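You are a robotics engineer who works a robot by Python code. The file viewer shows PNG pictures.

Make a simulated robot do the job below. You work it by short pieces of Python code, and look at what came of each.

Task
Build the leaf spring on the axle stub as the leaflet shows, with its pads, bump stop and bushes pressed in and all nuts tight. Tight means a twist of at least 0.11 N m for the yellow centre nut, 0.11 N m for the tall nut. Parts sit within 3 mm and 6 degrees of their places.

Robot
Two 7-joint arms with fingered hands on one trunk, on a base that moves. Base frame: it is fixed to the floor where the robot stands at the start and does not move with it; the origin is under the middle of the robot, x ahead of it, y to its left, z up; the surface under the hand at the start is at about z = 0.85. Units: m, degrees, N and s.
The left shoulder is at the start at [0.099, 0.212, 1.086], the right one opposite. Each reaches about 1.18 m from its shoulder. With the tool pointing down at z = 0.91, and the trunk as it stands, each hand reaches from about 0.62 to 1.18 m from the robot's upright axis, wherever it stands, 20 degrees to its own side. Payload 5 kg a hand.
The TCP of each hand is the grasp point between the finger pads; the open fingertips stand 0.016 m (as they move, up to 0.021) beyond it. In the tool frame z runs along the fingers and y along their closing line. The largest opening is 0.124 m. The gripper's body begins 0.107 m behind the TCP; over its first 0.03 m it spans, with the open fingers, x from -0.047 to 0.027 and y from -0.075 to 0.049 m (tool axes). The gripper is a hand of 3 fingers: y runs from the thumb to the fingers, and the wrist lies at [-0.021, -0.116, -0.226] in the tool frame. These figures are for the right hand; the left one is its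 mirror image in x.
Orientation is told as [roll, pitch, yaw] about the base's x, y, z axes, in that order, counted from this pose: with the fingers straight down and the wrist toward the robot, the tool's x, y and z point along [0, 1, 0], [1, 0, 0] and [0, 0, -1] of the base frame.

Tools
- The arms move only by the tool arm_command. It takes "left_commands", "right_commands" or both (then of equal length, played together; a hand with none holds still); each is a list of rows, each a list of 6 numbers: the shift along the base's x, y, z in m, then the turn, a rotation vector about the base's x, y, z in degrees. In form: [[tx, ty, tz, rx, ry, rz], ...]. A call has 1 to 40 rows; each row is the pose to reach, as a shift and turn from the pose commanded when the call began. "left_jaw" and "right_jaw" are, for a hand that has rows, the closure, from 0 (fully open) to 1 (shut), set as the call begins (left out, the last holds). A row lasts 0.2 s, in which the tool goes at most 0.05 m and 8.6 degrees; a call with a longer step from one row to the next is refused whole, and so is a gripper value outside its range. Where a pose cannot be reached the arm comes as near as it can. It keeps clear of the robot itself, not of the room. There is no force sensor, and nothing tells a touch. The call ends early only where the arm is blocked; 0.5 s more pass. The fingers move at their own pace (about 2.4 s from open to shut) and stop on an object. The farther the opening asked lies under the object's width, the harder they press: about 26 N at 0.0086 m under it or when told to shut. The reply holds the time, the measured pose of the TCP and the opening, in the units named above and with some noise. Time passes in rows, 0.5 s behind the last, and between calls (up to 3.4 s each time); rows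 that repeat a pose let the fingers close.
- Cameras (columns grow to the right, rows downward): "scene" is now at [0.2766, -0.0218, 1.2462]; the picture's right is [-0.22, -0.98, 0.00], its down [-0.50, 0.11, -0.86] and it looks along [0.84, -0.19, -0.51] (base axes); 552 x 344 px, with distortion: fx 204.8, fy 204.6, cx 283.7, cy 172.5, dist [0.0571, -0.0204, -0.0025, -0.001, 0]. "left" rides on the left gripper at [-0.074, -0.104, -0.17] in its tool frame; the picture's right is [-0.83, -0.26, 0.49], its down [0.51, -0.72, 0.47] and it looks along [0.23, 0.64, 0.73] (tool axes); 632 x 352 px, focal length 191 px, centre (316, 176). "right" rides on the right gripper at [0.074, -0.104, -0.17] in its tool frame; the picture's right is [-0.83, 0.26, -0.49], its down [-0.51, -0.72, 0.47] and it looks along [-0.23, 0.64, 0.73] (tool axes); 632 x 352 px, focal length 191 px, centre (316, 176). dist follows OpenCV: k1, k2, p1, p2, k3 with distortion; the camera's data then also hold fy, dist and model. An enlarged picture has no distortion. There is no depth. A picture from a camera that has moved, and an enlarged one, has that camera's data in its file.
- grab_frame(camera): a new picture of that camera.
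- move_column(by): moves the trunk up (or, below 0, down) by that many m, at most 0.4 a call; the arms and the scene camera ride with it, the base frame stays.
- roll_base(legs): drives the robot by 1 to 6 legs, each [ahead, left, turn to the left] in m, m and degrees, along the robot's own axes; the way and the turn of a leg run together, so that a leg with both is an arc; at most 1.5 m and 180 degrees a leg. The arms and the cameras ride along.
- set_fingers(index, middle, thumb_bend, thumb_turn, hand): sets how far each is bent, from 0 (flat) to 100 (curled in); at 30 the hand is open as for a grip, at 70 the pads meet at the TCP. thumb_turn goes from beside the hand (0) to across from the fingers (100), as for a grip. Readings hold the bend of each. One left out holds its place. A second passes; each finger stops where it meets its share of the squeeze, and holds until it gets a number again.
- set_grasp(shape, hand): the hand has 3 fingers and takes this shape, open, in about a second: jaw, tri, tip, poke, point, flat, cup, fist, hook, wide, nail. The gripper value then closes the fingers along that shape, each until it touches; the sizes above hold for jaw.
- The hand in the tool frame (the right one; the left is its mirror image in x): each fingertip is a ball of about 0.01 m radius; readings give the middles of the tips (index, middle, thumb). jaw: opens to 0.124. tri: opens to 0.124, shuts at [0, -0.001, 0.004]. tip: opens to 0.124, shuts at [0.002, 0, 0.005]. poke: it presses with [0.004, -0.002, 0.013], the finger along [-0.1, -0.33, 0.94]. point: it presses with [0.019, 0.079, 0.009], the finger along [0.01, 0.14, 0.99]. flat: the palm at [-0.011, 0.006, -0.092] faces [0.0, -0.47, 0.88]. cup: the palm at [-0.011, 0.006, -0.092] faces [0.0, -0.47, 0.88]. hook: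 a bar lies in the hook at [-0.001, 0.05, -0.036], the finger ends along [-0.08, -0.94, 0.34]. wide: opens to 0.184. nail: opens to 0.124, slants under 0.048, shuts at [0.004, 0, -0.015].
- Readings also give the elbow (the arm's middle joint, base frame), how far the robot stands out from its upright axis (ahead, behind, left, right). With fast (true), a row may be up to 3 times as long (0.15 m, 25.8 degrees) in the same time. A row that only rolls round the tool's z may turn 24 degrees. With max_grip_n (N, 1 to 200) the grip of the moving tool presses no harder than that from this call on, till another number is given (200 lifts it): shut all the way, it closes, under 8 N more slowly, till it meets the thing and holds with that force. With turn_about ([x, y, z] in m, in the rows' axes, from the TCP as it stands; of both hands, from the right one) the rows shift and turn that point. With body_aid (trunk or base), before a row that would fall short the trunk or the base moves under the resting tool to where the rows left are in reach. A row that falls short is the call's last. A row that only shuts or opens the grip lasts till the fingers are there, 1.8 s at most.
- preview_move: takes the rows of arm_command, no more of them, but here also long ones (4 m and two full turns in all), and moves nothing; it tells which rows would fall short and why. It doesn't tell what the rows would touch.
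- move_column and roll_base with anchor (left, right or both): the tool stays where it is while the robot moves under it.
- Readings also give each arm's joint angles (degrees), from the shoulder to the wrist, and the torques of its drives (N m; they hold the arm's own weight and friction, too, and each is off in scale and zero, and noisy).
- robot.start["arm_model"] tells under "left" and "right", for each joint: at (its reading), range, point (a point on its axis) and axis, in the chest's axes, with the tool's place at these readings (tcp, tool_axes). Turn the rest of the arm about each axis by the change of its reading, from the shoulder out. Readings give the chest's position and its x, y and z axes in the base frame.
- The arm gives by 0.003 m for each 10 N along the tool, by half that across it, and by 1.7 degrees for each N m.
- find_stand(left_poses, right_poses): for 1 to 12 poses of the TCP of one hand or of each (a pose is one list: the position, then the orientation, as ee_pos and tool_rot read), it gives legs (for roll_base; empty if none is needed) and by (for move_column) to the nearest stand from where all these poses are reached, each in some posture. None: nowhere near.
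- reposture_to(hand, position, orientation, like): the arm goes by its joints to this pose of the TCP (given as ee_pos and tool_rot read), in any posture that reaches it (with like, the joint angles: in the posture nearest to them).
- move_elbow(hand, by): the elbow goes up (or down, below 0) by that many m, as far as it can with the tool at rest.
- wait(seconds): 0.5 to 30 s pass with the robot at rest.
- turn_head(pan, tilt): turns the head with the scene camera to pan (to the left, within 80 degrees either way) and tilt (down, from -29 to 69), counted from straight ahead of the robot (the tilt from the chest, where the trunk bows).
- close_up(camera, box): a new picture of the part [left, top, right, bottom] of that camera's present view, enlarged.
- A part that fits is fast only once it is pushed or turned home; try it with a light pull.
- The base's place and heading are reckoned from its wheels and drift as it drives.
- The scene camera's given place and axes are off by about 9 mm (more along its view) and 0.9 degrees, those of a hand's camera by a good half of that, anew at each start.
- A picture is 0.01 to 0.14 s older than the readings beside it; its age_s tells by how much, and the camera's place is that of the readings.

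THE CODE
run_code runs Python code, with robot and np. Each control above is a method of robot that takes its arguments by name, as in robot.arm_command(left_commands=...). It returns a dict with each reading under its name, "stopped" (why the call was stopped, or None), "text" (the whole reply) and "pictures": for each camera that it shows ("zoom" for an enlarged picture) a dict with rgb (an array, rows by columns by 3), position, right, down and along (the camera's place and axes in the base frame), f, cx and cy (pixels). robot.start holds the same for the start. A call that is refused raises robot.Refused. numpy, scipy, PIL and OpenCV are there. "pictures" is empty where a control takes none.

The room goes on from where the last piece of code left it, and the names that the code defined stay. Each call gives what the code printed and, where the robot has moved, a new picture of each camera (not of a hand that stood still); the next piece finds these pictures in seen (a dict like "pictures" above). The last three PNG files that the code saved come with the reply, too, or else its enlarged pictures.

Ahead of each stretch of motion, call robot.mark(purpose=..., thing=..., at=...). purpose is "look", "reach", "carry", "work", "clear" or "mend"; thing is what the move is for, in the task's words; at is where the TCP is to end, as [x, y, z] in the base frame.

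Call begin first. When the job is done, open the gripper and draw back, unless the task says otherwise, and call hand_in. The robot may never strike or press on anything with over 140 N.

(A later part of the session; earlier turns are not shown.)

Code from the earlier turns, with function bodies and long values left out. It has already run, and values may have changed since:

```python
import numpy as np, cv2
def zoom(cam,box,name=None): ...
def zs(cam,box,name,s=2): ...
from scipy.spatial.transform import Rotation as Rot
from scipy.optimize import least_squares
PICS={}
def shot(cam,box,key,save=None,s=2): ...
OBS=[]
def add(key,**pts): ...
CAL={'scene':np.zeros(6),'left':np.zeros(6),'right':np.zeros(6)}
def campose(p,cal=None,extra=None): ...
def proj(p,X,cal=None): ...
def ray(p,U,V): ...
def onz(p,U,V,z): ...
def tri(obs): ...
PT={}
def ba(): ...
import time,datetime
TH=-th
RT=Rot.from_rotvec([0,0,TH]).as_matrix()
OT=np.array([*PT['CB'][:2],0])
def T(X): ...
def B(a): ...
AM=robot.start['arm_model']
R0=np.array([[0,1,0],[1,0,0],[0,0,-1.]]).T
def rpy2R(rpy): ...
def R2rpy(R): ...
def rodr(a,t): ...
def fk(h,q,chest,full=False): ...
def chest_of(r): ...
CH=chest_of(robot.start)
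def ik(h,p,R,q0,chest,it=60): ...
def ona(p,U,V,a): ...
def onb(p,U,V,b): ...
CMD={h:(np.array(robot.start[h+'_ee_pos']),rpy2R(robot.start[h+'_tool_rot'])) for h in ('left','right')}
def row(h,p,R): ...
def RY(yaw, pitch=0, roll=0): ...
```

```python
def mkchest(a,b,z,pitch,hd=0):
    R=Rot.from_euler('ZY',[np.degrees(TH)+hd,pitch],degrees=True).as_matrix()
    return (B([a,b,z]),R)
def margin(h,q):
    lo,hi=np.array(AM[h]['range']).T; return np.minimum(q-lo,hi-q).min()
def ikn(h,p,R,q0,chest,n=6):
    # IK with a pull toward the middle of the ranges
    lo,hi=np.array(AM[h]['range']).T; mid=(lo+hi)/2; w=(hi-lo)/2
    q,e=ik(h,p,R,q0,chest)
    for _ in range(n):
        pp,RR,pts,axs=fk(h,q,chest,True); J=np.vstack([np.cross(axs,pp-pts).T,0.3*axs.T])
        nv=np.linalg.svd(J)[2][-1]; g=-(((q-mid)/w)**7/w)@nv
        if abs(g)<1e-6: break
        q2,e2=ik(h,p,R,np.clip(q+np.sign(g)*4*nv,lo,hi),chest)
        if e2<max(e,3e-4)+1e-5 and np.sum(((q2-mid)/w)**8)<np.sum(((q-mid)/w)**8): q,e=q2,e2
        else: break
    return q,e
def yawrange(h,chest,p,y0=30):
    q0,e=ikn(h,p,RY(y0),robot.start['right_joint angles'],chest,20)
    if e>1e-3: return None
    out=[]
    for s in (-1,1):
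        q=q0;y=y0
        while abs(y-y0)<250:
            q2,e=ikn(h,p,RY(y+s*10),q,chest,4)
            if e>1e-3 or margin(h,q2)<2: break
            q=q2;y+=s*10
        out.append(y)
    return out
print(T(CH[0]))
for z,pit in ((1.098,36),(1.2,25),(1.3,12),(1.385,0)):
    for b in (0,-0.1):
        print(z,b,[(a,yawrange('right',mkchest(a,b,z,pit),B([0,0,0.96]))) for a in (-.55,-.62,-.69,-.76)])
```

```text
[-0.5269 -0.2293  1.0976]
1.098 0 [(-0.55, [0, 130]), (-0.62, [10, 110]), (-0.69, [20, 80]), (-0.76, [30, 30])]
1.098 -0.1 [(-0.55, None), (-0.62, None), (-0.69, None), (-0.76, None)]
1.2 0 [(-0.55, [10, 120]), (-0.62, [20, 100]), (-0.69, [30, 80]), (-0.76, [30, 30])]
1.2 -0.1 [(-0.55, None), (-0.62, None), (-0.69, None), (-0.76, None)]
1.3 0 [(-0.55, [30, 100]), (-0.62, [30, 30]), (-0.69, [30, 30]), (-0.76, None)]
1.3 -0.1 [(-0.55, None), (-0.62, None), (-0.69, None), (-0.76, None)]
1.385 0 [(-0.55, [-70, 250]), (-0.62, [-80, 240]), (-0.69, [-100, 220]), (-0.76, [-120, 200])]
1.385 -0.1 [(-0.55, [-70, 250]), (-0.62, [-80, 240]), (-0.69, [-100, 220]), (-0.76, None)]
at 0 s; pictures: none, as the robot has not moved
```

```python
# joints 6 and 7: do their axes meet?  joints 3,4,5?
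for h in ('right',):
    m=AM[h]
    for i in range(6):
        n=np.cross(m['ax'][i],m['ax'][i+1]); print(i+1,i+2,'dist',abs((m['pt'][i+1]-m['pt'][i])@n/np.linalg.norm(n)).round(4),'ang',np.degrees(np.arccos(m['ax'][i]@m['ax'][i+1])).round(1))
rng=np.random.default_rng(0)
def ikbest(h,p,R,chest,n=12):
    lo,hi=np.array(AM[h]['range']).T; out=[]
    for k in range(n):
        q0=np.array([60,50,0,80,0,0,0.])+rng.uniform(-1,1,7)*[50,40,80,30,120,80,120]
        q,e=ikn(h,p,R,q0,chest,10)
        if e<1e-3: out.append((round(margin(h,q)),np.round(q)))
    out.sort(key=lambda t:-t[0]); return out
t0=time.time()
for z,pit,a in ((1.098,36,-.62),(1.25,20,-.62),(1.385,0,-.62)):
    ch=mkchest(a,0,z,pit); print(z)
    for y in (-60,-30,0,45,90,135,180):
        o=ikbest('right',B([0,0,.96]),RY(y),ch,8); print('  ',y,o[:1])
print(time.time()-t0)
```

```text
1 2 dist 0.0 ang 90.0
2 3 dist 0.0 ang 90.0
3 4 dist 0.0359 ang 90.0
4 5 dist 0.0359 ang 90.0
5 6 dist 0.0 ang 90.0
6 7 dist 0.0 ang 90.0
1.098
   -60 [(13, array([ 154.,   18., -110.,  105.,  -90.,  102.,  -40.]))]
   -30 [(19, array([ 148.,   26., -102.,  114.,   74.,  -96.,  115.]))]
   0 [(26, array([136.,  35., -89., 118.,  64., -88.,  84.]))]
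   45 [(29, array([123.,  41., -73., 115.,  76., -72.,  30.]))]
   90 [(40, array([119.,  37., -69., 101., 104., -75., -27.]))]
   135 [(28, array([134.,  29., -89.,  86., -48.,  87., 102.]))]
   180 [(12, array([ 146.,   17., -109.,   77.,  -38.,  103.,   57.]))]
1.25
   -60 []
   -30 [(0, array([  45.,  -17.,  -21.,  115.,  -39., -115.,   29.]))]
   0 [(24, array([ 119.,   33., -107.,  120.,   52.,  -76.,   95.]))]
   45 [(28, array([ 89.,  41., -72., 116.,  60., -67.,  29.]))]
   90 [(41, array([ 88.,  37., -68., 103.,  93., -70., -31.]))]
   135 [(37, array([109.,  30., -95.,  87., -54.,  78.,  97.]))]
   180 [(16, array([ 114.,   19., -103.,   79.,  127.,  -99., -121.]))]
1.385
   -60 [(23, array([  96.,   13., -122.,  102., -109.,   92.,  -27.]))]
   -30 [(22, array([  83.,   25., -108.,  110.,   45.,  -93.,  123.]))]
   0 [(25, array([ 47.,  30., -66., 115.,  21., -90.,  68.]))]
   45 [(33, array([ 55.,  39., -72., 111.,  49., -60.,  25.]))]
   90 [(46, array([ 54.,  35., -65.,  98.,  84., -66., -39.]))]
   135 [(40, array([ 75.,  28., -92.,  83., -64.,  75.,  92.]))]
   180 [(23, array([  85.,   16., -107.,   74.,  -59.,   92.,   53.]))]
16.8454008102417
at 0 s; pictures: none, as the robot has not moved
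```

```python
def yawrange(h,chest,p,y0=80,mm=4):
    q0,e=ikn(h,p,RY(y0),[88-(chest[1][2,0]*57.3+20),37,-68,103,93,-70,-31],chest,20)
    if e>1e-3: return None
    out=[]
    for s in (-1,1):
        q=q0;y=y0
        while abs(y-y0)<250:
            q2,e=ikn(h,p,RY(y+s*10),q,chest,4)
            if e>1e-3 or margin(h,q2)<mm: break
            q=q2;y+=s*10
        out.append(y)
    return out
for z,pit in ((1.098,36),(1.2,25),(1.3,12),(1.385,0)):
    for b in (0,-0.08):
        print(z,b,[(a,yawrange('right',mkchest(a,b,z,pit),B([0,0,0.96]))) for a in (-.48,-.55,-.62,-.69)])
    for a in (-.48,-.55,-.62):
        ch=mkchest(a,-.03,z,pit)
        print('   reach',a,[ (lambda o:o[0][0] if o else None)(ikbest('right',B(P),RY(y),ch,3)) for P,y in (([.4716,-.315,.875],0),([.4716,-.315,.875],60),([.416,-.373,.875],0),([0,-.25,.95],0),([0,.25,.95],60),([-.07,-.28,1.0],0))])
```

```text
1.098 0 [(-0.48, [-70, 240]), (-0.55, [-80, 230]), (-0.62, [-100, 190]), (-0.69, [-110, 170])]
1.098 -0.08 [(-0.48, [-70, 240]), (-0.55, [-80, 220]), (-0.62, [-100, 190]), (-0.69, [-110, 170])]
   reach -0.48 [47, 22, 47, 1, 32, None]
   reach -0.55 [20, None, 49, 10, 33, 3]
   reach -0.62 [None, None, 20, 20, 24, 12]
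1.2 0 [(-0.48, [-60, 260]), (-0.55, [-80, 240]), (-0.62, [-90, 230]), (-0.69, [-100, 210])]
1.2 -0.08 [(-0.48, [-60, 260]), (-0.55, [-80, 240]), (-0.62, [-90, 230]), (-0.69, [-100, 190])]
   reach -0.48 [55, 20, 30, None, None, None]
   reach -0.55 [34, None, 53, 9, 34, None]
   reach -0.62 [None, None, 17, 19, 17, 9]
1.3 0 [(-0.48, [-50, 260]), (-0.55, [-70, 240]), (-0.62, [-80, 230]), (-0.69, [-100, 220])]
1.3 -0.08 [(-0.48, [-50, 260]), (-0.55, [-70, 250]), (-0.62, [-80, 230]), (-0.69, [-100, 220])]
   reach -0.48 [38, None, 54, 2, 33, None]
   reach -0.55 [24, None, 47, 11, 32, 0]
   reach -0.62 [None, None, None, 21, 28, 10]
1.385 0 [(-0.48, [-50, 260]), (-0.55, [-70, 250]), (-0.62, [-80, 230]), (-0.69, [-100, 220])]
1.385 -0.08 [(-0.48, [-50, 260]), (-0.55, [-60, 250]), (-0.62, [-80, 230]), (-0.69, [-100, 220])]
   reach -0.48 [45, None, 49, 7, 23, None]
   reach -0.55 [None, None, 37, 15, 34, 4]
   reach -0.62 [None, None, None, 25, 32, 13]
at 0 s; pictures: none, as the robot has not moved
```

```python
robot.mark(purpose='look',thing='floor beside the table',at=list(CMD['right'][0]))
r=robot.turn_head(pan=65,tilt=55); print(r['text'])
```

```text
clock: 1.9
left_ee_pos: [0.7655, 0.0259, 1.1503]
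left_tool_rot: [-0.1, 0.0, 0.0]
left_gripper_width: 0.1235
left_shape: jaw
left_bend: [30.0, 30.0, 30.0, 97.0]
left_fingertips: [[-0.0088, 0.0717, 0.0042], [0.0171, 0.0726, 0.0057], [-0.0004, -0.0718, 0.0024]]
left_joint angles: [123.7, 22.7, -48.9, 100.6, 55.2, -115.2, 56.4]
left_joint torques: [41.7, 0.51, 12.8, 0.48, -0.73, 0.93, 0.1]
left_elbow: [0.5511, 0.3734, 1.0903]
right_ee_pos: [0.613, -0.5619, 1.1489]
right_tool_rot: [0.1, -0.1, 0.0]
right_gripper_width: 0.124
right_shape: jaw
right_bend: [30.0, 30.0, 30.0, 97.0]
right_fingertips: [[0.0091, 0.0708, 0.0046], [-0.0161, 0.0717, 0.0051], [0.0002, -0.0716, 0.0021]]
right_joint angles: [41.0, 96.3, 26.7, 105.1, 93.7, -83.2, 18.0]
right_joint torques: [14.09, 36.38, 14.98, -4.24, -0.29, 1.31, 0.16]
right_elbow: [0.1264, -0.6863, 1.1557]
trunk travel left (down, up): [-0.275, 0.288]
robot x, y, heading: [0.0021, -0.0008, 0.2]
stands out: [0.861, 0.297, 0.462, 0.763]
chest position: [0.0824, 0.0004, 1.0976]
chest axes: [[0.8074, 0.0, -0.59], [0.0, 1.0, 0.0], [0.59, 0.0, 0.8074]]
head pan, tilt: [64.9, 55.0]
at 2 s; pictures: scene
```

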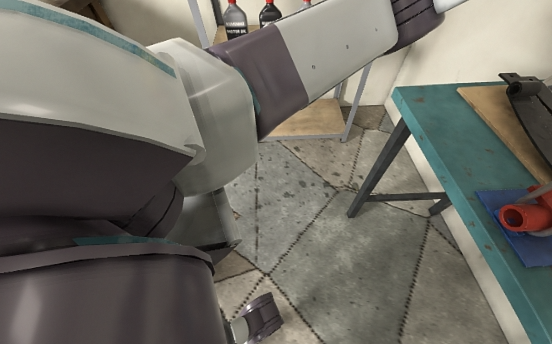

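```python
LAST=None
def upd(r):
    global LAST
    LAST=r; return r
def brief(r,hands=('left','right')):
    print('clock',r['clock'],'stopped',r['stopped'])
    for h in hands:
        R=rpy2R(r[h+'_tool_rot'])
        e=Rot.from_matrix(RT.T@R@R0.T).as_euler('xyz',degrees=True)
        print(h,'T',np.round(T(r[h+'_ee_pos'])*1000,1),'rpy',np.round(e,1),'w',r[h+'_gripper_width'],r[h+'_shape'],'bend',r[h+'_bend'],'\n   tips',r[h+'_fingertips'],'\n   q',r[h+'_joint angles'],'tau',r[h+'_joint torques'],'elbow',np.round(T(r[h+'_elbow']),3))
d=B([-0.642,-0.02,0])[:2]-np.array([0.002,-0.001]); t=TH-np.radians(0.1)
V=np.array([[np.sin(t)/t,-(1-np.cos(t))/t],[(1-np.cos(t))/t,np.sin(t)/t]]); v=np.linalg.solve(V,d); print(d,v)
robot.mark(purpose='reach',thing='stand in front of the axle stub',at=list(B([-0.03,-0.58,1.149])))
r=robot.turn_head(pan=-4,tilt=31)
r=upd(robot.roll_base(legs=[[float(v[0]),float(v[1]),float(np.degrees(t))]])); print(r['text']); brief(r)
```

```text
[0.0545 0.2389] [0.0065 0.2466]
clock: 6.9
left_ee_pos: [0.7695, -0.0412, 1.151]
left_tool_rot: [0.0, 0.1, -23.5]
left_gripper_width: 0.1235
left_shape: jaw
left_bend: [30.0, 30.0, 30.0, 97.0]
left_fingertips: [[-0.0088, 0.0717, 0.0042], [0.0171, 0.0726, 0.0057], [-0.0004, -0.0718, 0.0024]]
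left_joint angles: [123.7, 22.7, -48.9, 100.6, 55.2, -115.2, 56.4]
left_joint torques: [41.48, 0.65, 12.95, 0.77, -0.74, 0.89, 0.17]
left_elbow: [0.7081, 0.3588, 1.0894]
right_ee_pos: [0.3951, -0.5211, 1.1492]
right_tool_rot: [0.0, 0.1, -23.6]
right_gripper_width: 0.124
right_shape: jaw
right_bend: [30.0, 30.0, 30.0, 97.0]
right_fingertips: [[0.0091, 0.0708, 0.0046], [-0.0161, 0.0717, 0.0051], [0.0002, -0.0716, 0.0021]]
right_joint angles: [41.0, 96.3, 26.7, 105.1, 93.7, -83.2, 18.0]
right_joint torques: [15.52, 36.74, 14.94, -3.11, -0.34, 1.05, 0.16]
right_elbow: [-0.1017, -0.4428, 1.1563]
trunk travel left (down, up): [-0.275, 0.288]
robot x, y, heading: [0.0553, 0.2381, -23.5]
stands out: [0.861, 0.297, 0.462, 0.763]
chest position: [0.1321, 0.2064, 1.0984]
chest axes: [[0.7407, -0.3215, -0.5899], [0.3981, 0.9173, -0.0001], [0.5412, -0.2348, 0.8074]]
head pan, tilt: [-4.0, 31.0]
clock 6.9 stopped None
left T [ 123.5   -3.8 1151. ] rpy [ 0.   0.1 -0.9] w 0.1235 jaw bend [30.0, 30.0, 30.0, 97.0] 
   tips [[-0.0088, 0.0717, 0.0042], [0.0171, 0.0726, 0.0057], [-0.0004, -0.0718, 0.0024]] 
   q [123.7, 22.7, -48.9, 100.6, 55.2, -115.2, 56.4] tau [41.48, 0.65, 12.95, 0.77, -0.74, 0.89, 0.17] elbow [-0.087  0.342  1.089]
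right T [ -37.9 -590.7 1149.2] rpy [ 0.   0.1 -1. ] w 0.124 jaw bend [30.0, 30.0, 30.0, 97.0] 
   tips [[0.0091, 0.0708, 0.0046], [-0.0161, 0.0717, 0.0051], [0.0002, -0.0716, 0.0021]] 
   q [41.0, 96.3, 26.7, 105.1, 93.7, -83.2, 18.0] tau [15.52, 36.74, 14.94, -3.11, -0.34, 1.05, 0.16] elbow [-0.527 -0.709  1.156]
at 7 s; pictures: scene, right, left
```

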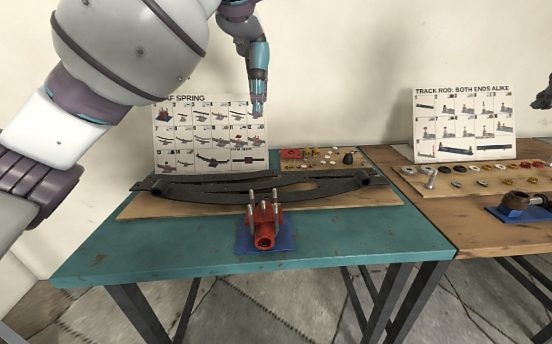

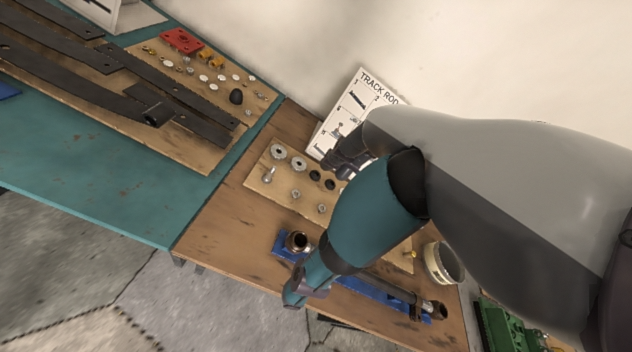

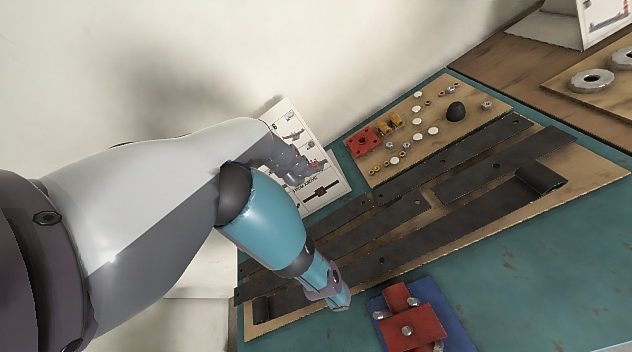

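```python
for k in PICS: PICS[k]['stand']=0; PICS[k]['pose']=PICS[k]['cam']+'0'
NPOSE=[1]
_shot=shot
def shot(cam,box,key,save=None,s=2):
    p=_shot(cam,box,key,save,s); p['stand']=1
    p['pose']=cam+'_'+','.join('%.4f'%v for v in list(p['position'])+list(p['along']))
    if cam!='scene' and LAST is not None:
        p['tcp']=(np.array(LAST[cam+'_ee_pos']),rpy2R(LAST[cam+'_tool_rot'])); p['tips']=np.array(LAST[cam+'_fingertips'])
    return p
shot('scene',[215,180,315,260],'s1_stub','a')
shot('scene',[270,135,410,215],'s1_right','b')
shot('scene',[110,160,260,225],'s1_left','c')
```

```text
at 7 s; pictures: a.png, b.png, c.png
```

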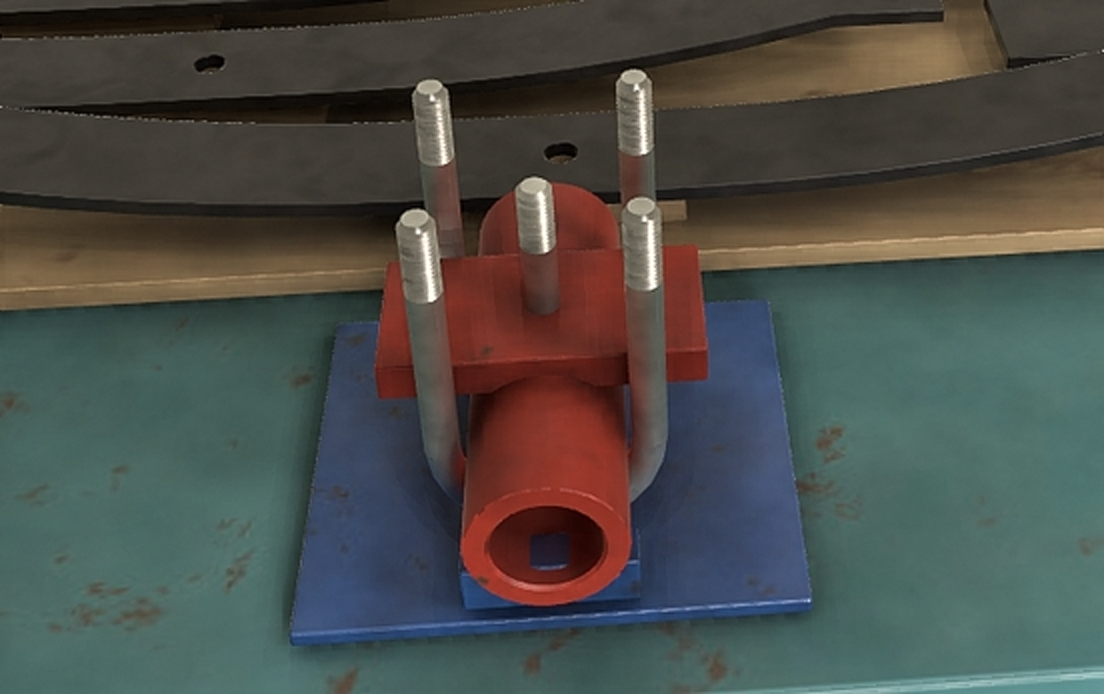

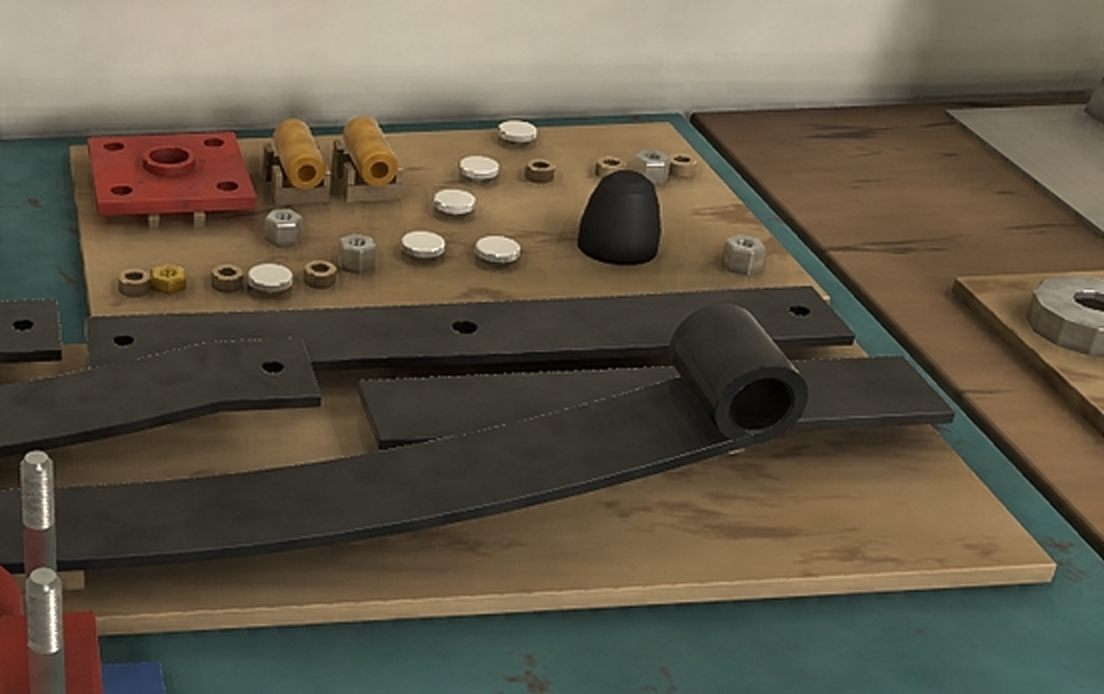

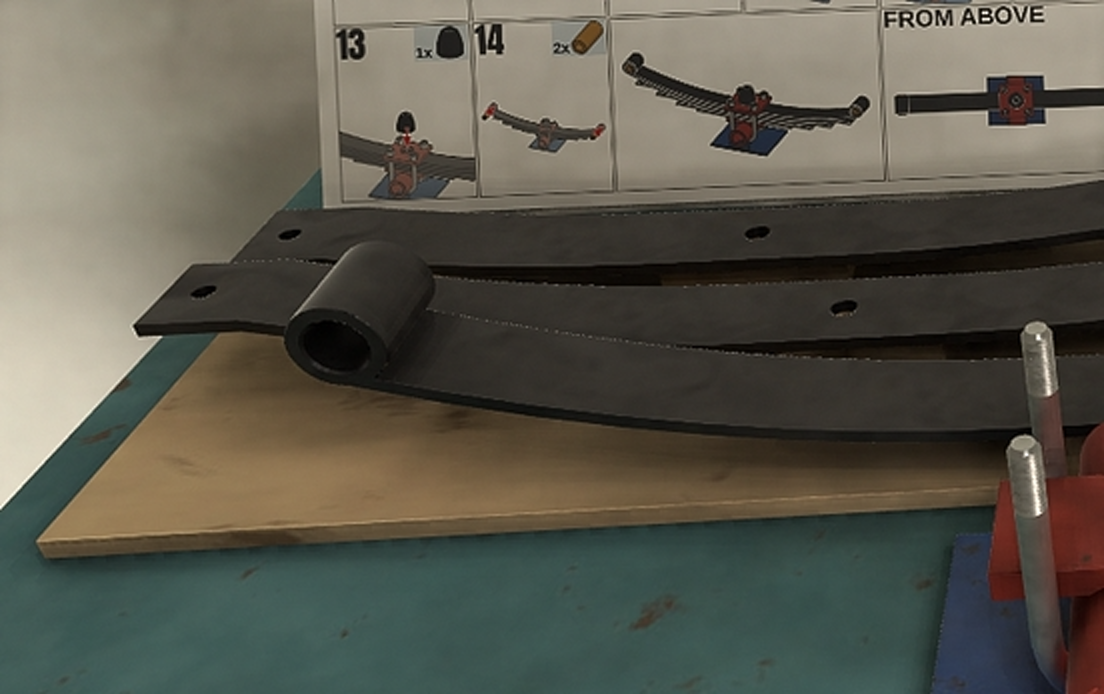

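```python
shot('left',[340,245,490,352],'l1_stub','a')
shot('left',[340,60,590,220],'l1_tray','b')
shot('right',[70,15,290,175],'r1_tray','c')
```

```text
at 7 s; pictures: a.png, b.png, c.png
```

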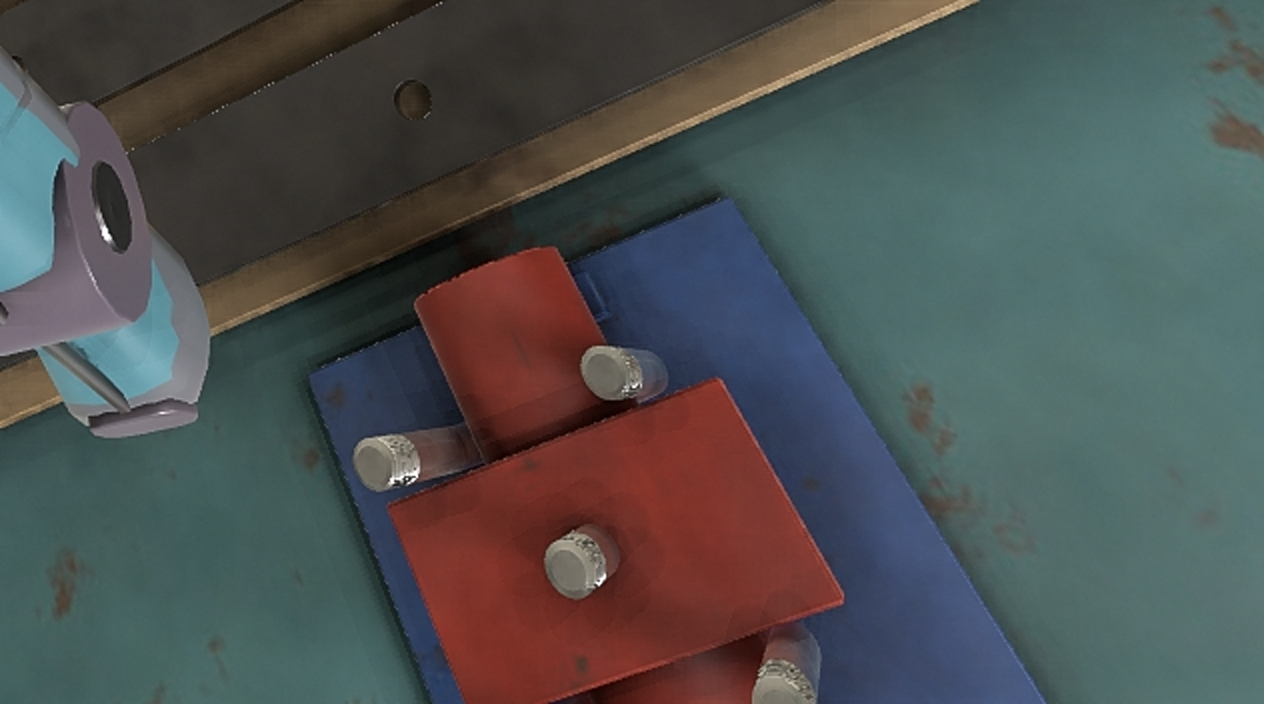

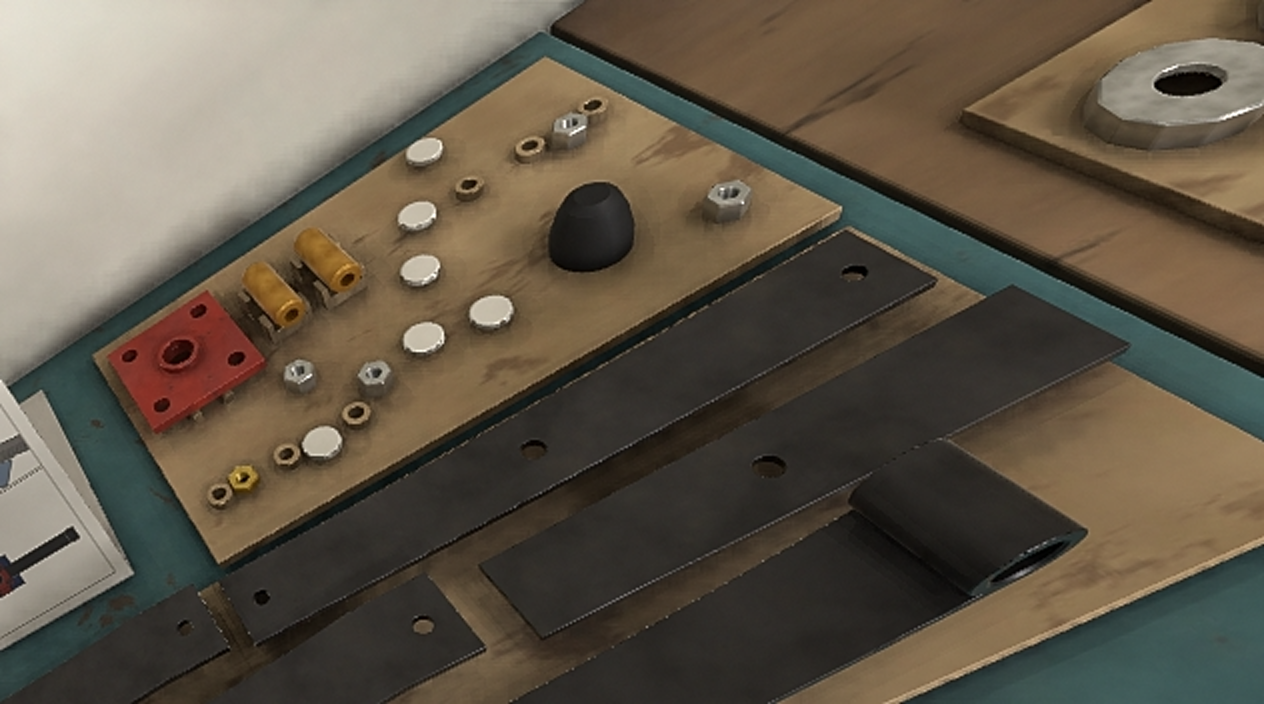

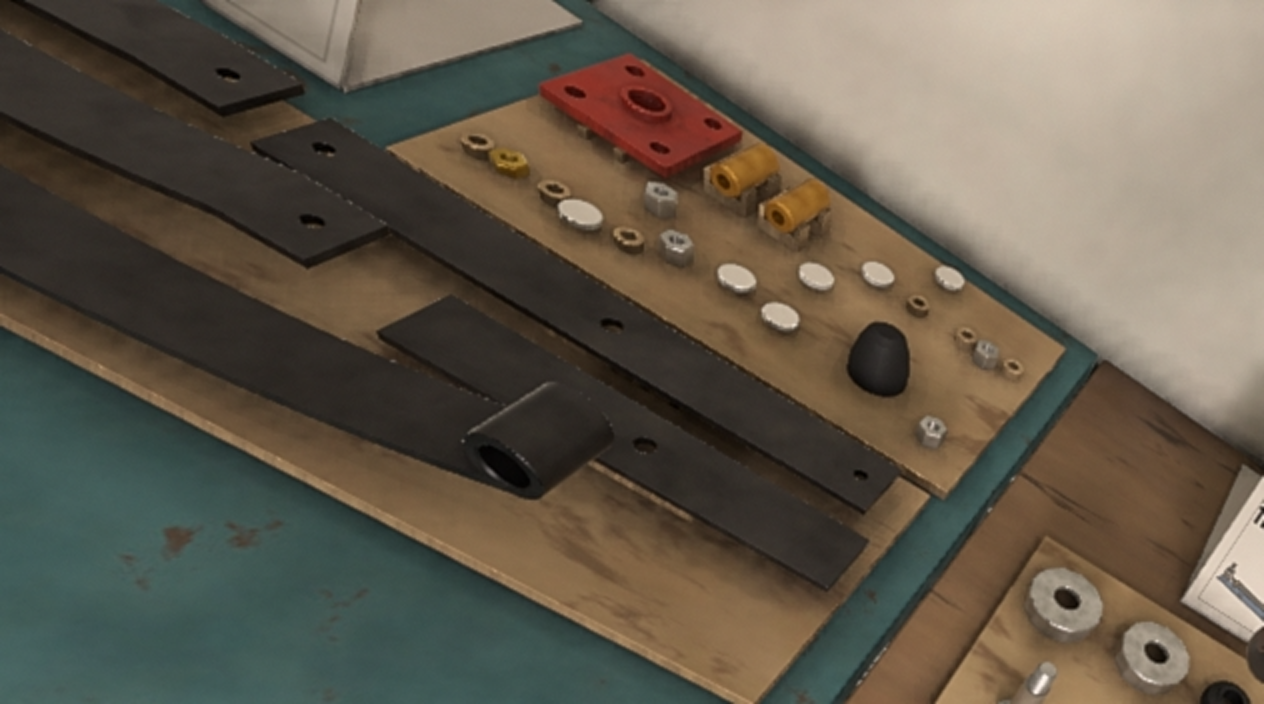

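```python
add('s1_stub',UBL=(430,87),UBR=(633,76),UFL=(414,217),UFR=(641,205),CB=(533,185),L5c=(561,152),L4c=(209,63),BPbr=(769,300),BPfl=(290,632),BPfr=(811,599),BPbl=(337,323),SBL=(388,262),SBR=(698,245),SFL=(376,367),SFR=(707,349))
add('s1_right',P1=(270,275),P2=(423,242),P3=(498,247),P4=(454,199),P5=(479,165),P6=(517,129),HBL=(113,147),HBR=(214,143),HFL=(121,190),HFR=(227,186),L2a=(123,341),L2c=(464,327),L2b=(799,311),L4b=(272,367),L3b=(22,325),Y=(168,272),N1=(283,217),N2=(358,243),N4=(744,244),R1=(134,276),R2=(227,271),R3=(320,267),R4=(540,164),TRbr=(672,123),BDfr=(1055,565),L1bl=(360,381),L1br=(899,356),L1fr=(953,414),EyeR=(761,403))
add('s1_left',L3a=(289,234),L3c=(757,233),L4a=(203,291),L4c=(844,307),BDfl=(38,542),EyeL=(335,345),UBL=(1036,328),UFL=(1023,442))
add('t2',L3a=(443,141),L4a=(258,215),EyeL=(335,331)); add('s_right',EyeR=(750,427)); add('s_left',BDfl=(77,412))
add('t3',L3c=(526,201),L4c=(638,342),L3b=(1049,103),L2a=(1200,96),L5c=(1041,512))
add('l_stub',BPbl=(345,149))
add('l1_stub',UBL=(372,465),UBR=(600,372),CB=(567,568),L5c=(413,100),BPbr=(729,198),BPbl=(310,375),SBL=(388,505),SBR=(719,378),SFR=(843,601))
add('l1_tray',P1=(321,441),P2=(423,337),P3=(491,310),P4=(420,268),P5=(417,214),P6=(424,150),HBL=(129,356),HBR=(198,311),HFL=(161,405),HFR=(236,359),L2a=(262,597),L2c=(534,449),L2b=(854,273),L1c=(769,466),L4b=(423,625),L3b=(184,627),Y=(243,477),N1=(299,371),N2=(375,372),N3=(572,123),N4=(729,191),TRbr=(546,57),TRfr=(841,208),L1bl=(482,566),L1fl=(544,635),L1br=(1013,285),L1fr=(1129,345))
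add('r1_tray',P1=(580,212),P2=(736,276),P3=(780,315),P4=(816,275),P5=(877,272),P6=(949,277),HFL=(574,92),HBL=(634,71),HFR=(660,148),HBR=(713,123),L2a=(323,149),L2c=(611,325),L2b=(860,475),L1c=(645,445),L4b=(312,221),L3b=(228,75),N1=(660,190),N2=(676,240),N4=(932,426),TRbr=(1064,346),TRfr=(943,494),L1bl=(448,296),L1fl=(379,331),L1br=(867,540),L1fr=(828,585))
from scipy.sparse import lil_matrix
PN={}; ST0=np.zeros(3)
LEVEL=[['P1','P2','P3','P4','P5','P6'],['R1','R2','R3','R4','R5','R6'],['UBL','UBR','UFL','UFR'],['BPbr','BPfl','BPfr','BPbl'],['SBL','SBR','SFL','SFR'],['N1','N2','N3','N4'],['TRbr','TRfr','BDfr','BDfl'],['L2a','L2b'],['L3a','L3b'],['L4a','L4b'],['EyeL','EyeR'],['L1c','L2c','L3c','L4c','L5c'],['HBL','HBR','HFL','HFR']]
TOBS=[]  # (key, point in tool frame, U, V, sigma)
def nomR(p):
    if 'Rn' not in p:
        u,_,vt=np.linalg.svd(np.array([p['right'],p['down'],p['along']]).T); p['Rn']=u@vt
    return p['Rn']
def campose(p,cal=None,pn=None,st=None):
    cal=CAL[p['cam']] if cal is None else cal
    pn=PN.get(p['pose'],np.zeros(6)) if pn is None else pn
    R=nomR(p); C=np.array(p['position'])+R@cal[:3]+pn[:3]
    R=Rot.from_rotvec(pn[3:]).as_matrix()@R@Rot.from_rotvec(cal[3:]).as_matrix()
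    if p['stand']==0:
        st=ST0 if st is None else st
        Rz=rodr([0,0,1],st[2]); C=Rz@C+[st[0],st[1],0]; R=Rz@R
    return C,R
def proj(p,X,**k):
    if isinstance(p,str): p=PICS[p]
    C,R=campose(p,**k); x=(np.asarray(X)-C)@R
    return np.stack([x[...,0]/x[...,2]*p['f']+p['cx'],x[...,1]/x[...,2]*p['f']+p['cy']],-1)*p['s']
def ba(verbose=True):
    global ST0
    cams=['scene','left','right']
    names=sorted({o[1] for o in OBS}); names=[n for n in names if len({PICS[o[0]]['pose'] for o in OBS if o[1]==n})>1]
    for n in names:
        if n not in PT: PT[n]=tri([(o[0],o[2],o[3]) for o in OBS if o[1]==n])[0]
    keys=sorted({o[0] for o in OBS}); poses=sorted({PICS[k]['pose'] for k in keys})
    ni={n:i for i,n in enumerate(names)}; o1=21; o2=o1+6*len(poses)
    per={k:([ni[o[1]] for o in OBS if o[0]==k and o[1] in ni],np.array([o[2:4] for o in OBS if o[0]==k and o[1] in ni])) for k in keys}
    keys=[k for k in keys if per[k][0]]
    def res(x):
        P=x[o2:].reshape(-1,3); r=[]
        for k in keys:
            p=PICS[k]; ci=cams.index(p['cam']); pi=poses.index(p['pose'])
            r.append(((proj(p,P[per[k][0]],cal=x[6*ci:6*ci+6],pn=x[o1+6*pi:o1+6*pi+6],st=x[18:21])-per[k][1])/p.get('sig',1.0)).ravel())
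        r.append(x[:18]/([.005,.005,.009,.009,.009,.009]+[.003,.003,.005,.005,.005,.005]*2)); r.append(x[18:21]/[.02,.02,.03])
        r.append((x[o1:o2].reshape(-1,6)/[.0005,.0005,.0005,.0015,.0015,.0015]).ravel())
        for g in LEVEL:
            z=np.array([P[ni[n],2] for n in g if n in ni]); r.append((z-z.mean())/0.0004)
        for cam,xt,d,sg in TOBS:
            ci=cams.index(cam); cal=x[6*ci:6*ci+6]; C0,Rc=MOUNT[cam]
            v=(xt-(C0+Rc@cal[:3]))@(Rc@Rot.from_rotvec(cal[3:]).as_matrix()); r.append((v[:2]-d*v[2])/sg)
        return np.concatenate(r)
    x0=np.concatenate([CAL[c] for c in cams]+[ST0]+[PN.get(q,np.zeros(6)) for q in poses]+[PT[n] for n in names])
    s=least_squares(res,x0,loss='soft_l1',x_scale=1e-3,max_nfev=25)
    x=s.x
    for i,c in enumerate(cams): CAL[c]=x[6*i:6*i+6]
    ST0=x[18:21]
    for i,q in enumerate(poses): PN[q]=x[o1+6*i:o1+6*i+6]
    for n,i in ni.items(): PT[n]=x[o2+3*i:o2+3*i+3]
    cov=np.linalg.inv(s.jac.T@s.jac); sd=np.sqrt(np.diag(cov))
    print('rms',np.sqrt(np.mean(s.fun**2)).round(2),'ST0',ST0)
    for i,c in enumerate(cams): print(c,np.round(CAL[c]*1000,1),'+-',np.round(sd[6*i:6*i+6]*1000,1))
    i=ni['CB']; print('CB',PT['CB'],'+-',np.round(sd[o2+3*i:o2+3*i+3]*1000,1))
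    bad=[(o[0],o[1],np.round(proj(o[0],PT[o[1]])-o[2:4],1).tolist()) for o in OBS if o[1] in ni and np.abs(proj(o[0],PT[o[1]])-o[2:4]).max()>2.5]
    print('bad',bad); return names
def setframe():
    global TH,RT,OT
    d=(PT['UBL']+PT['UFL']-PT['UBR']-PT['UFR'])*.055+(PT['SBL']+PT['SFL']-PT['SBR']-PT['SFR'])*.088+(PT['BPbl']+PT['BPfl']-PT['BPbr']-PT['BPfr'])*.137
    TH=-np.arctan2(d[0],d[1]); RT=Rot.from_rotvec([0,0,TH]).as_matrix(); OT=np.array([*PT['CB'][:2],0]); print('TH',np.degrees(TH),OT)
t0=time.time(); names=ba(); setframe(); print(time.time()-t0)
print('; '.join('%s %s'%(n,np.round(T(PT[n])*1000,1).tolist()) for n in names))
```

```text
rms 1.18 ST0 [-0.0002 -0.0025 -0.0041]
scene [ -2.1  -4.6 -14.5   6.8 -16.5  -2.9] +- [2.9 4.3 4.7 2.  4.4 2.8]
left [-0.   4.3 -0.6  0.5 -7.4 -1. ] +- [2.6 4.3 4.2 2.9 3.1 3.6]
right [ -4.5  -3.4   6.3  -7.   -9.3 -10.4] +- [5.6 3.7 4.5 3.2 3.1 3.9]
CB [0.6545 0.0068 0.9615] +- [4.2 3.6 5.8]
bad [('r_leaves', 'BDfr', [-0.2, -2.9]), ('s_right', 'L1fl', [-0.4, -2.8]), ('s_stub', 'BPfr', [-2.8, -10.3]), ('l_stub', 'UFL', [-4.6, 0.2]), ('s1_stub', 'BPfr', [1.0, -8.8]), ('s1_right', 'TRbr', [-3.1, -0.7]), ('s1_right', 'L1br', [3.2, -0.1]), ('s1_right', 'EyeR', [3.3, 0.1]), ('s1_left', 'L3a', [5.4, -0.0]), ('s1_left', 'L4a', [3.0, -0.2]), ('s1_left', 'EyeL', [10.2, -1.0]), ('s_right', 'EyeR', [-4.3, -0.4]), ('l1_tray', 'L1fl', [-2.7, 1.2]), ('r1_tray', 'TRfr', [0.7, -2.7]), ('r1_tray', 'L1bl', [2.8, -0.6])]
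TH -22.207418051214287 [0.6545 0.0068 0.    ]
16.296196937561035
BDfl [75.0, 392.9, 869.3]; BDfr [77.6, -404.1, 869.1]; BPbl [57.1, 67.2, 865.3]; BPbr [57.3, -68.7, 864.9]; BPfl [-58.8, 67.4, 865.6]; BPfr [-59.3, -68.5, 869.4]; CB [0.0, 0.0, 961.5]; EyeL [78.2, 265.2, 946.2]; EyeR [80.3, -278.8, 946.2]; HBL [449.8, -82.1, 883.6]; HBR [450.3, -137.4, 883.7]; HFL [394.4, -81.9, 883.7]; HFR [394.7, -137.4, 883.7]; L1bl [194.3, -166.0, 888.6]; L1br [194.0, -399.3, 889.3]; L1c [173.0, -282.6, 888.8]; L1fl [152.1, -165.4, 888.2]; L1fr [151.7, -399.4, 888.7]; L2a [234.7, -70.1, 889.4]; L2b [233.9, -371.8, 889.6]; L2c [234.2, -220.8, 888.8]; L3a [227.0, 363.3, 902.3]; L3b [236.4, -27.0, 898.4]; L3c [235.5, 171.9, 888.2]; L4a [166.6, 365.8, 913.8]; L4b [172.7, -124.7, 911.4]; L4c [172.2, 123.3, 888.4]; L5c [109.1, -3.5, 888.6]; N1 [360.2, -161.7, 882.4]; N2 [329.6, -193.0, 882.3]; N3 [413.3, -372.0, 882.7]; N4 [311.6, -381.0, 882.6]; P1 [310.0, -147.0, 876.7]; P2 [337.3, -228.1, 876.8]; P3 [328.8, -263.6, 876.8]; P4 [383.2, -256.0, 876.7]; P5 [422.7, -279.8, 876.8]; P6 [468.4, -314.4, 876.8]; R1 [315.0, -81.8, 876.2]; R2 [315.5, -127.0, 876.3]; R3 [315.6, -172.5, 876.3]; R4 [421.2, -313.4, 876.4]; R5 [421.2, -352.7, 876.3]; R6 [421.2, -392.7, 876.2]; SBL [20.4, 43.5, 920.3]; SBR [20.6, -44.2, 920.6]; SFL [-21.5, 43.3, 920.7]; SFR [-21.5, -43.9, 920.5]; TRbr [487.3, -411.5, 869.3]; TRfr [277.5, -410.7, 869.3]; UBL [27.5, 27.8, 975.1]; UBR [27.7, -27.2, 975.4]; UFL [-27.5, 27.8, 975.1]; UFR [-27.2, -27.6, 975.1]; Y [317.3, -98.8, 876.1]
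at 7 s; pictures: none, as the robot has not moved
```

```python
import inspect
def gn(res,x0,it=12,hub=2.0):
    x=x0.copy()
    for k in range(it):
        r=res(x); J=np.empty((len(r),len(x)))
        for i in range(len(x)):
            d=x.copy(); d[i]+=1e-6; J[:,i]=(res(d)-r)/1e-6
        for kk in range(3):
            rr=r if kk==0 else r+J@dx
            w=1/np.sqrt(np.maximum(1,np.abs(rr)/hub))
            dx=-np.linalg.lstsq(J*w[:,None],r*w,rcond=None)[0]
        x=x+dx
        if np.abs(dx).max()<2e-5: break
    class S: pass
    s=S(); s.x=x; s.fun=res(x); s.jac=J*w[:,None]; s.it=k; return s
_ls=least_squares
least_squares=lambda res,x0,**k: gn(res,x0)
t0=time.time(); names=ba(); setframe(); print(time.time()-t0)
print('; '.join('%s %s'%(n,np.round(T(PT[n])*1000,1).tolist()) for n in names))
print({k:np.round(v*1000,1).tolist() for k,v in PN.items()})
print(PICS['s1_stub']['position'],PICS['s_stub']['position'])
```

```text
rms 0.67 ST0 [-0.0013 -0.0021 -0.0065]
scene [ -1.7  -6.2 -14.2   7.4 -11.2   3.3] +- [2.5 2.7 3.2 1.7 2.9 2. ]
left [ 1.9 -0.6 -1.   4.2 -6.2  5.9] +- [2.4 2.1 3.3 2.2 2.2 2.5]
right [-1.2  0.1  6.5 -8.7 -6.6 -3.7] +- [2.6 2.3 3.2 2.3 2.2 2.5]
CB [0.6569 0.0028 0.9613] +- [3.1 2.5 4. ]
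bad [('s_right', 'L1fl', [-0.3, -2.5]), ('l_stub', 'UFL', [-3.6, 0.4]), ('s1_right', 'TRbr', [-2.8, -0.5]), ('s1_right', 'L1br', [2.6, -0.0]), ('l1_tray', 'L1fl', [-2.5, 1.2]), ('r1_tray', 'L1bl', [2.6, -0.8])]
TH -22.715520353293453 [0.6569 0.0028 0.    ]
3.2346317768096924
BDfl [77.8, 397.8, 867.8]; BDfr [77.5, -406.2, 867.6]; BPbl [57.6, 68.0, 864.4]; BPbr [57.7, -68.9, 864.0]; BPfl [-59.0, 68.2, 864.6]; BPfr [-59.1, -68.7, 864.2]; CB [0.0, 0.0, 961.3]; EyeL [89.3, 277.1, 939.3]; EyeR [88.9, -283.9, 939.5]; HBL [451.9, -82.8, 883.1]; HBR [452.2, -138.4, 883.2]; HFL [396.3, -82.6, 883.2]; HFR [396.5, -138.3, 883.1]; L1bl [195.1, -166.8, 887.8]; L1br [194.5, -401.2, 888.0]; L1c [173.5, -284.0, 888.0]; L1fl [152.7, -166.3, 887.2]; L1fr [152.0, -401.3, 887.4]; L2a [235.9, -70.6, 888.7]; L2b [234.5, -373.7, 888.6]; L2c [235.0, -222.0, 888.0]; L3a [238.0, 373.7, 897.4]; L3b [237.8, -27.1, 897.7]; L3c [237.5, 173.2, 887.7]; L4a [174.0, 373.8, 910.5]; L4b [173.5, -125.4, 910.6]; L4c [173.6, 124.2, 888.0]; L5c [109.8, -3.4, 887.9]; N1 [361.8, -162.7, 881.7]; N2 [330.9, -194.2, 881.6]; N3 [414.4, -373.9, 881.8]; N4 [312.6, -382.9, 881.7]; P1 [311.4, -147.9, 875.9]; P2 [338.6, -229.4, 876.0]; P3 [330.0, -265.0, 876.0]; P4 [384.7, -257.4, 875.9]; P5 [424.2, -281.4, 876.0]; P6 [470.1, -316.1, 875.9]; R1 [316.6, -82.4, 875.4]; R2 [317.0, -127.8, 875.5]; R3 [317.0, -173.5, 875.5]; R4 [422.5, -315.0, 875.6]; R5 [422.5, -354.5, 875.4]; R6 [422.3, -394.6, 875.2]; SBL [20.6, 43.9, 920.0]; SBR [20.7, -44.4, 920.1]; SFL [-21.5, 43.7, 920.4]; SFR [-21.7, -44.1, 920.0]; TRbr [489.0, -413.7, 868.0]; TRfr [278.5, -412.7, 867.9]; UBL [27.7, 27.9, 975.1]; UBR [27.8, -27.4, 975.3]; UFL [-27.6, 27.8, 975.0]; UFR [-27.4, -27.7, 975.0]; Y [318.8, -99.4, 875.5]
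{'left0': [-0.1, 0.2, 0.7, 0.1, -0.5, -0.8], 'left_0.6446,-0.0672,1.3222,0.6798,-0.0425,-0.7321': [-0.0, -0.3, -0.7, 0.5, -0.2, 0.5], 'right0': [0.3, -0.1, -0.1, -0.4, 0.0, -0.9], 'right_0.3300,-0.4135,1.3208,0.4954,-0.4693,-0.7310': [-0.2, 0.2, 0.0, 0.7, 0.8, 1.0], 'scene0': [-0.2, -0.1, 0.2, 0.4, 0.1, -0.1], 'scene_0.3090,0.1216,1.2458,0.7604,-0.3950,-0.5155': [0.2, 0.1, -0.1, -0.3, -0.3, 0.3]}
[0.309  0.1216 1.2458] [ 0.2766 -0.0218  1.2462]
at 7 s; pictures: none, as the robot has not moved
```

```python
from scipy.spatial.transform import Slerp
from scipy.interpolate import PchipInterpolator
CH=chest_of(LAST)
for h in ('left','right'): CMD[h]=(np.array(LAST[h+'_ee_pos']),rpy2R(LAST[h+'_tool_rot']))
def Bm(a): return B(np.asarray(a,float)/1000)
def Tm(X): return T(X)*1000
def dense(h,wps,blend=0.03):
    # wps: list of (pos base, R); returns a dense, corner-rounded path and its cost-length
    P=[CMD[h][0]]+[np.asarray(w[0],float) for w in wps]; Rs=[CMD[h][1]]+[w[1] for w in wps]
    pos=[P[0]];rot=[Rot.from_matrix(Rs[0])];seg=[0]
    for i in range(len(wps)):
        r0=Rot.from_matrix(Rs[i]); dv=(Rot.from_matrix(Rs[i+1])*r0.inv()).as_rotvec()
        n=max(2,int(np.ceil(max(np.linalg.norm(P[i+1]-P[i])/0.001,np.degrees(np.linalg.norm(dv))/0.18))))
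        for k in range(1,n+1):
            pos.append(P[i]+(P[i+1]-P[i])*k/n); rot.append(Rot.from_rotvec(dv*k/n)*r0); seg.append(i)
    pos=np.array(pos); N=len(pos); w=int(blend/0.001); out=pos.copy()
    if len(wps)>1:
        for i in range(N):
            ww=min(w,i//2,(N-1-i)//2)
            if ww>0: out[i]=pos[i-ww:i+ww+1].mean(0)
    return out,Rot.concatenate(rot)
def timing(N,vmax,v0,v1,acc=14):
    # steps in path units (1 = 1 mm or 0.18 deg) with ramps
    s=[0.0]
    while s[-1]<N-1e-9:
        x=s[-1]; v=min(vmax,np.sqrt(v0**2+2*acc*x),np.sqrt(v1**2+1.0*acc*max(N-x-v1,0)))
        s.append(x+v)
    s=np.array(s); return s[1:]*N/s[-1]
def mkposes(h,wps,vmax=42,v0=12,v1=8,blend=0.03,n=None):
    pos,rot=dense(h,wps,blend); N=len(pos)-1; s=timing(N,vmax,v0,v1)
    if n is not None and n>len(s): s=np.interp(np.linspace(0,1,n+1)[1:],np.linspace(0,1,len(s)+1),np.r_[0,s])
    sl=Slerp(np.arange(N+1),rot); s=np.clip(s,0,N)
    return [(np.array([np.interp(x,np.arange(N+1),pos[:,k]) for k in range(3)]),sl(x).as_matrix()) for x in s]
def send(poses,jaw=None,preview=False,quiet=False,**kw):
    n=max(len(v) for v in poses.values()); args={}
    for h,v in poses.items():
        v=list(v)+[v[-1]]*(n-len(v)); args[h+'_commands']=[[float(x) for x in row(h,*q)] for q in v]
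        if jaw and h in jaw and not preview: args[h+'_jaw']=float(jaw[h])
    if preview:
        r=robot.preview_move(**args); print(n,'rows:',r['text']); return r
    r=upd(robot.arm_command(**args,**kw))
    for h,v in poses.items():
        CMD[h]=v[-1]
        e=np.linalg.norm(np.array(r[h+'_ee_pos'])-v[-1][0])
        if r['stopped'] or e>0.006: print('!!',h,'err',round(e,4),r['stopped'],r['text'][:400])
    if not quiet: brief(r,list(poses))
    return r
def go(jaw=None,preview=False,quiet=False,vmax=42,v0=12,v1=8,blend=0.03,n=None,kw={},**hands):
    # hands: right=[(table mm, R), ...]
    W={h:[(Bm(p),R) for p,R in w] for h,w in hands.items()}
    nn=max(len(mkposes(h,w,vmax,v0,v1,blend)) for h,w in W.items()); nn=max(nn,n or 0)
    return send({h:mkposes(h,w,vmax,v0,v1,blend,nn) for h,w in W.items()},jaw,preview,quiet,**kw)
def here(h): return Tm(CMD[h][0]),CMD[h][1]
def clo(w): return 1-w/124
o=ikbest('right',Bm([170,-342,1050]),RY(0),CH,10); print(o)
print(ikbest('right',Bm([170,-342,895]),RY(0),CH,6)[:2], ikbest('right',Bm([0,-58,930]),RY(0),CH,6)[:2], ikbest('right',Bm([0,-58,1020]),RY(0),CH,6)[:2])
go(preview=True,right=[([170,-342,1000],RY(0)),([170,-342,895],RY(0)),([170,-342,1020],RY(0)),([0,-58,1020],RY(0)),([0,-58,930],RY(0))])
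go(preview=True,left=[([60,260,1060],RY(-20))])
```

```text
[(33, array([130.,  58., -72., 100.,  72., -82.,  40.])), (32, array([128.,  58., -70., 100.,  71., -83.,  40.])), (29, array([ 124.,   56.,  -63.,  100., -111.,   86., -141.])), (28, array([123.,  56., -62., 100.,  68., -87.,  38.])), (24, array([-19., 123.,  66., 100.,  85., -65.,  44.])), (14, array([ 105.,   46.,  -34.,  100.,   55., -101.,   31.])), (14, array([ 105.,   46.,  -34.,  100.,   55., -101.,   31.])), (0, array([ 106.,  -18.,   36.,  100.,  -35., -115.,  -42.])), (0, array([ 106.,  -18.,   36.,  100.,  -35., -115.,  -42.])), (0, array([ 106.,  -18.,   36.,  100.,  -35., -115.,  -42.]))]
[(39, array([114.,  60., -70., 105.,  61., -73.,  44.])), (39, array([116.,  61., -72., 105.,  62., -72.,  44.]))] [(15, array([120.,  39., -74., 129.,  57., -99.,  81.])), (15, array([120.,  39., -74., 129.,  57., -99.,  81.]))] [(18, array([ 135.,   40.,  -78.,  126., -111.,   97.,  -98.])), (18, array([ 136.,   40.,  -79.,  126., -110.,   96.,  -98.]))]
28 rows: every row is in reach
right fingertips at the last pose, as now bent (base frame): [[0.703, -0.07, 0.926], [0.694, -0.094, 0.925], [0.568, -0.024, 0.928]]
11 rows: every row is in reach
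left fingertips at the last pose, as now bent (base frame): [[0.858, 0.164, 1.056], [0.876, 0.182, 1.055], [0.759, 0.268, 1.058]]
at 7 s; pictures: scene
```

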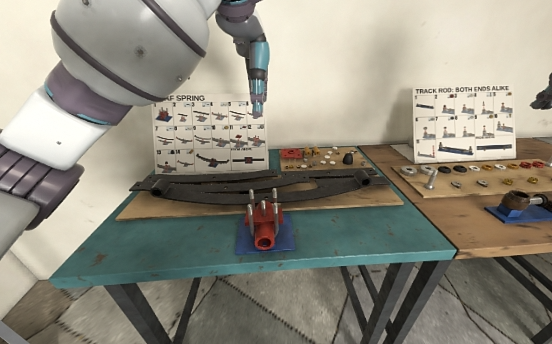

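```python
def repost(h,p,R,like):
    r=upd(robot.reposture_to(hand=h,position=[float(x) for x in Bm(p)],orientation=[float(x) for x in R2rpy(R)],like=like)); CMD[h]=(Bm(p),R); brief(r,[h]); return r
robot.mark(purpose='reach',thing='shortest leaf',at=list(Bm([170,-342,895])))
r=repost('right',[170,-342,1050],RY(0),[124,56,-63,100,68,-87,38])
```

```text
clock 12.1 stopped None
right T [ 169.9 -341.9 1049.2] rpy [ 0.   0.  -0.1] w 0.124 jaw bend [30.0, 30.0, 30.0, 97.0] 
   tips [[0.0091, 0.0708, 0.0046], [-0.0161, 0.0717, 0.0051], [0.0002, -0.0716, 0.0021]] 
   q [120.6, 55.5, -59.2, 100.0, 67.1, -88.0, 38.0] tau [34.7, 2.42, 16.7, 0.76, -0.74, 0.99, 0.08] elbow [-0.258 -0.607  1.079]
at 12 s; pictures: scene, right
```

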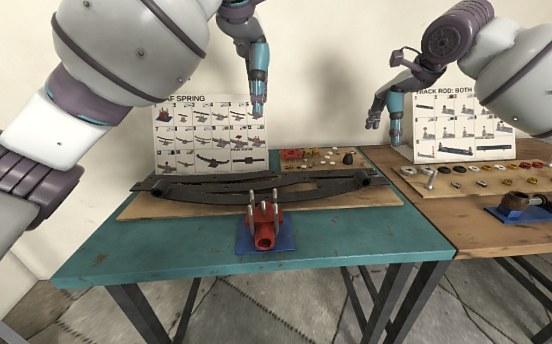

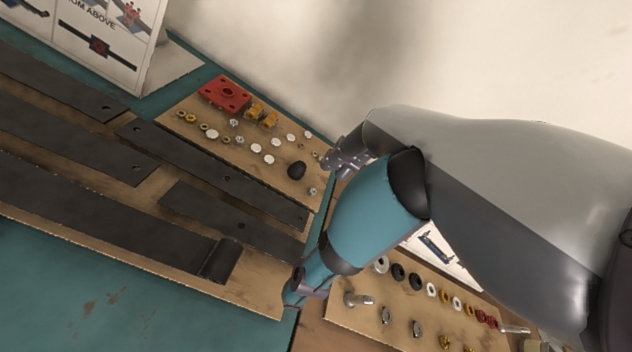

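```python
shot('right',[90,70,330,250],'r2_tray','a')
shot('scene',[350,85,420,155],'s2_hand','b')
shot('right',[255,235,345,320],'r2_thumb','c')
```

```text
at 12 s; pictures: a.png, b.png, c.png
```

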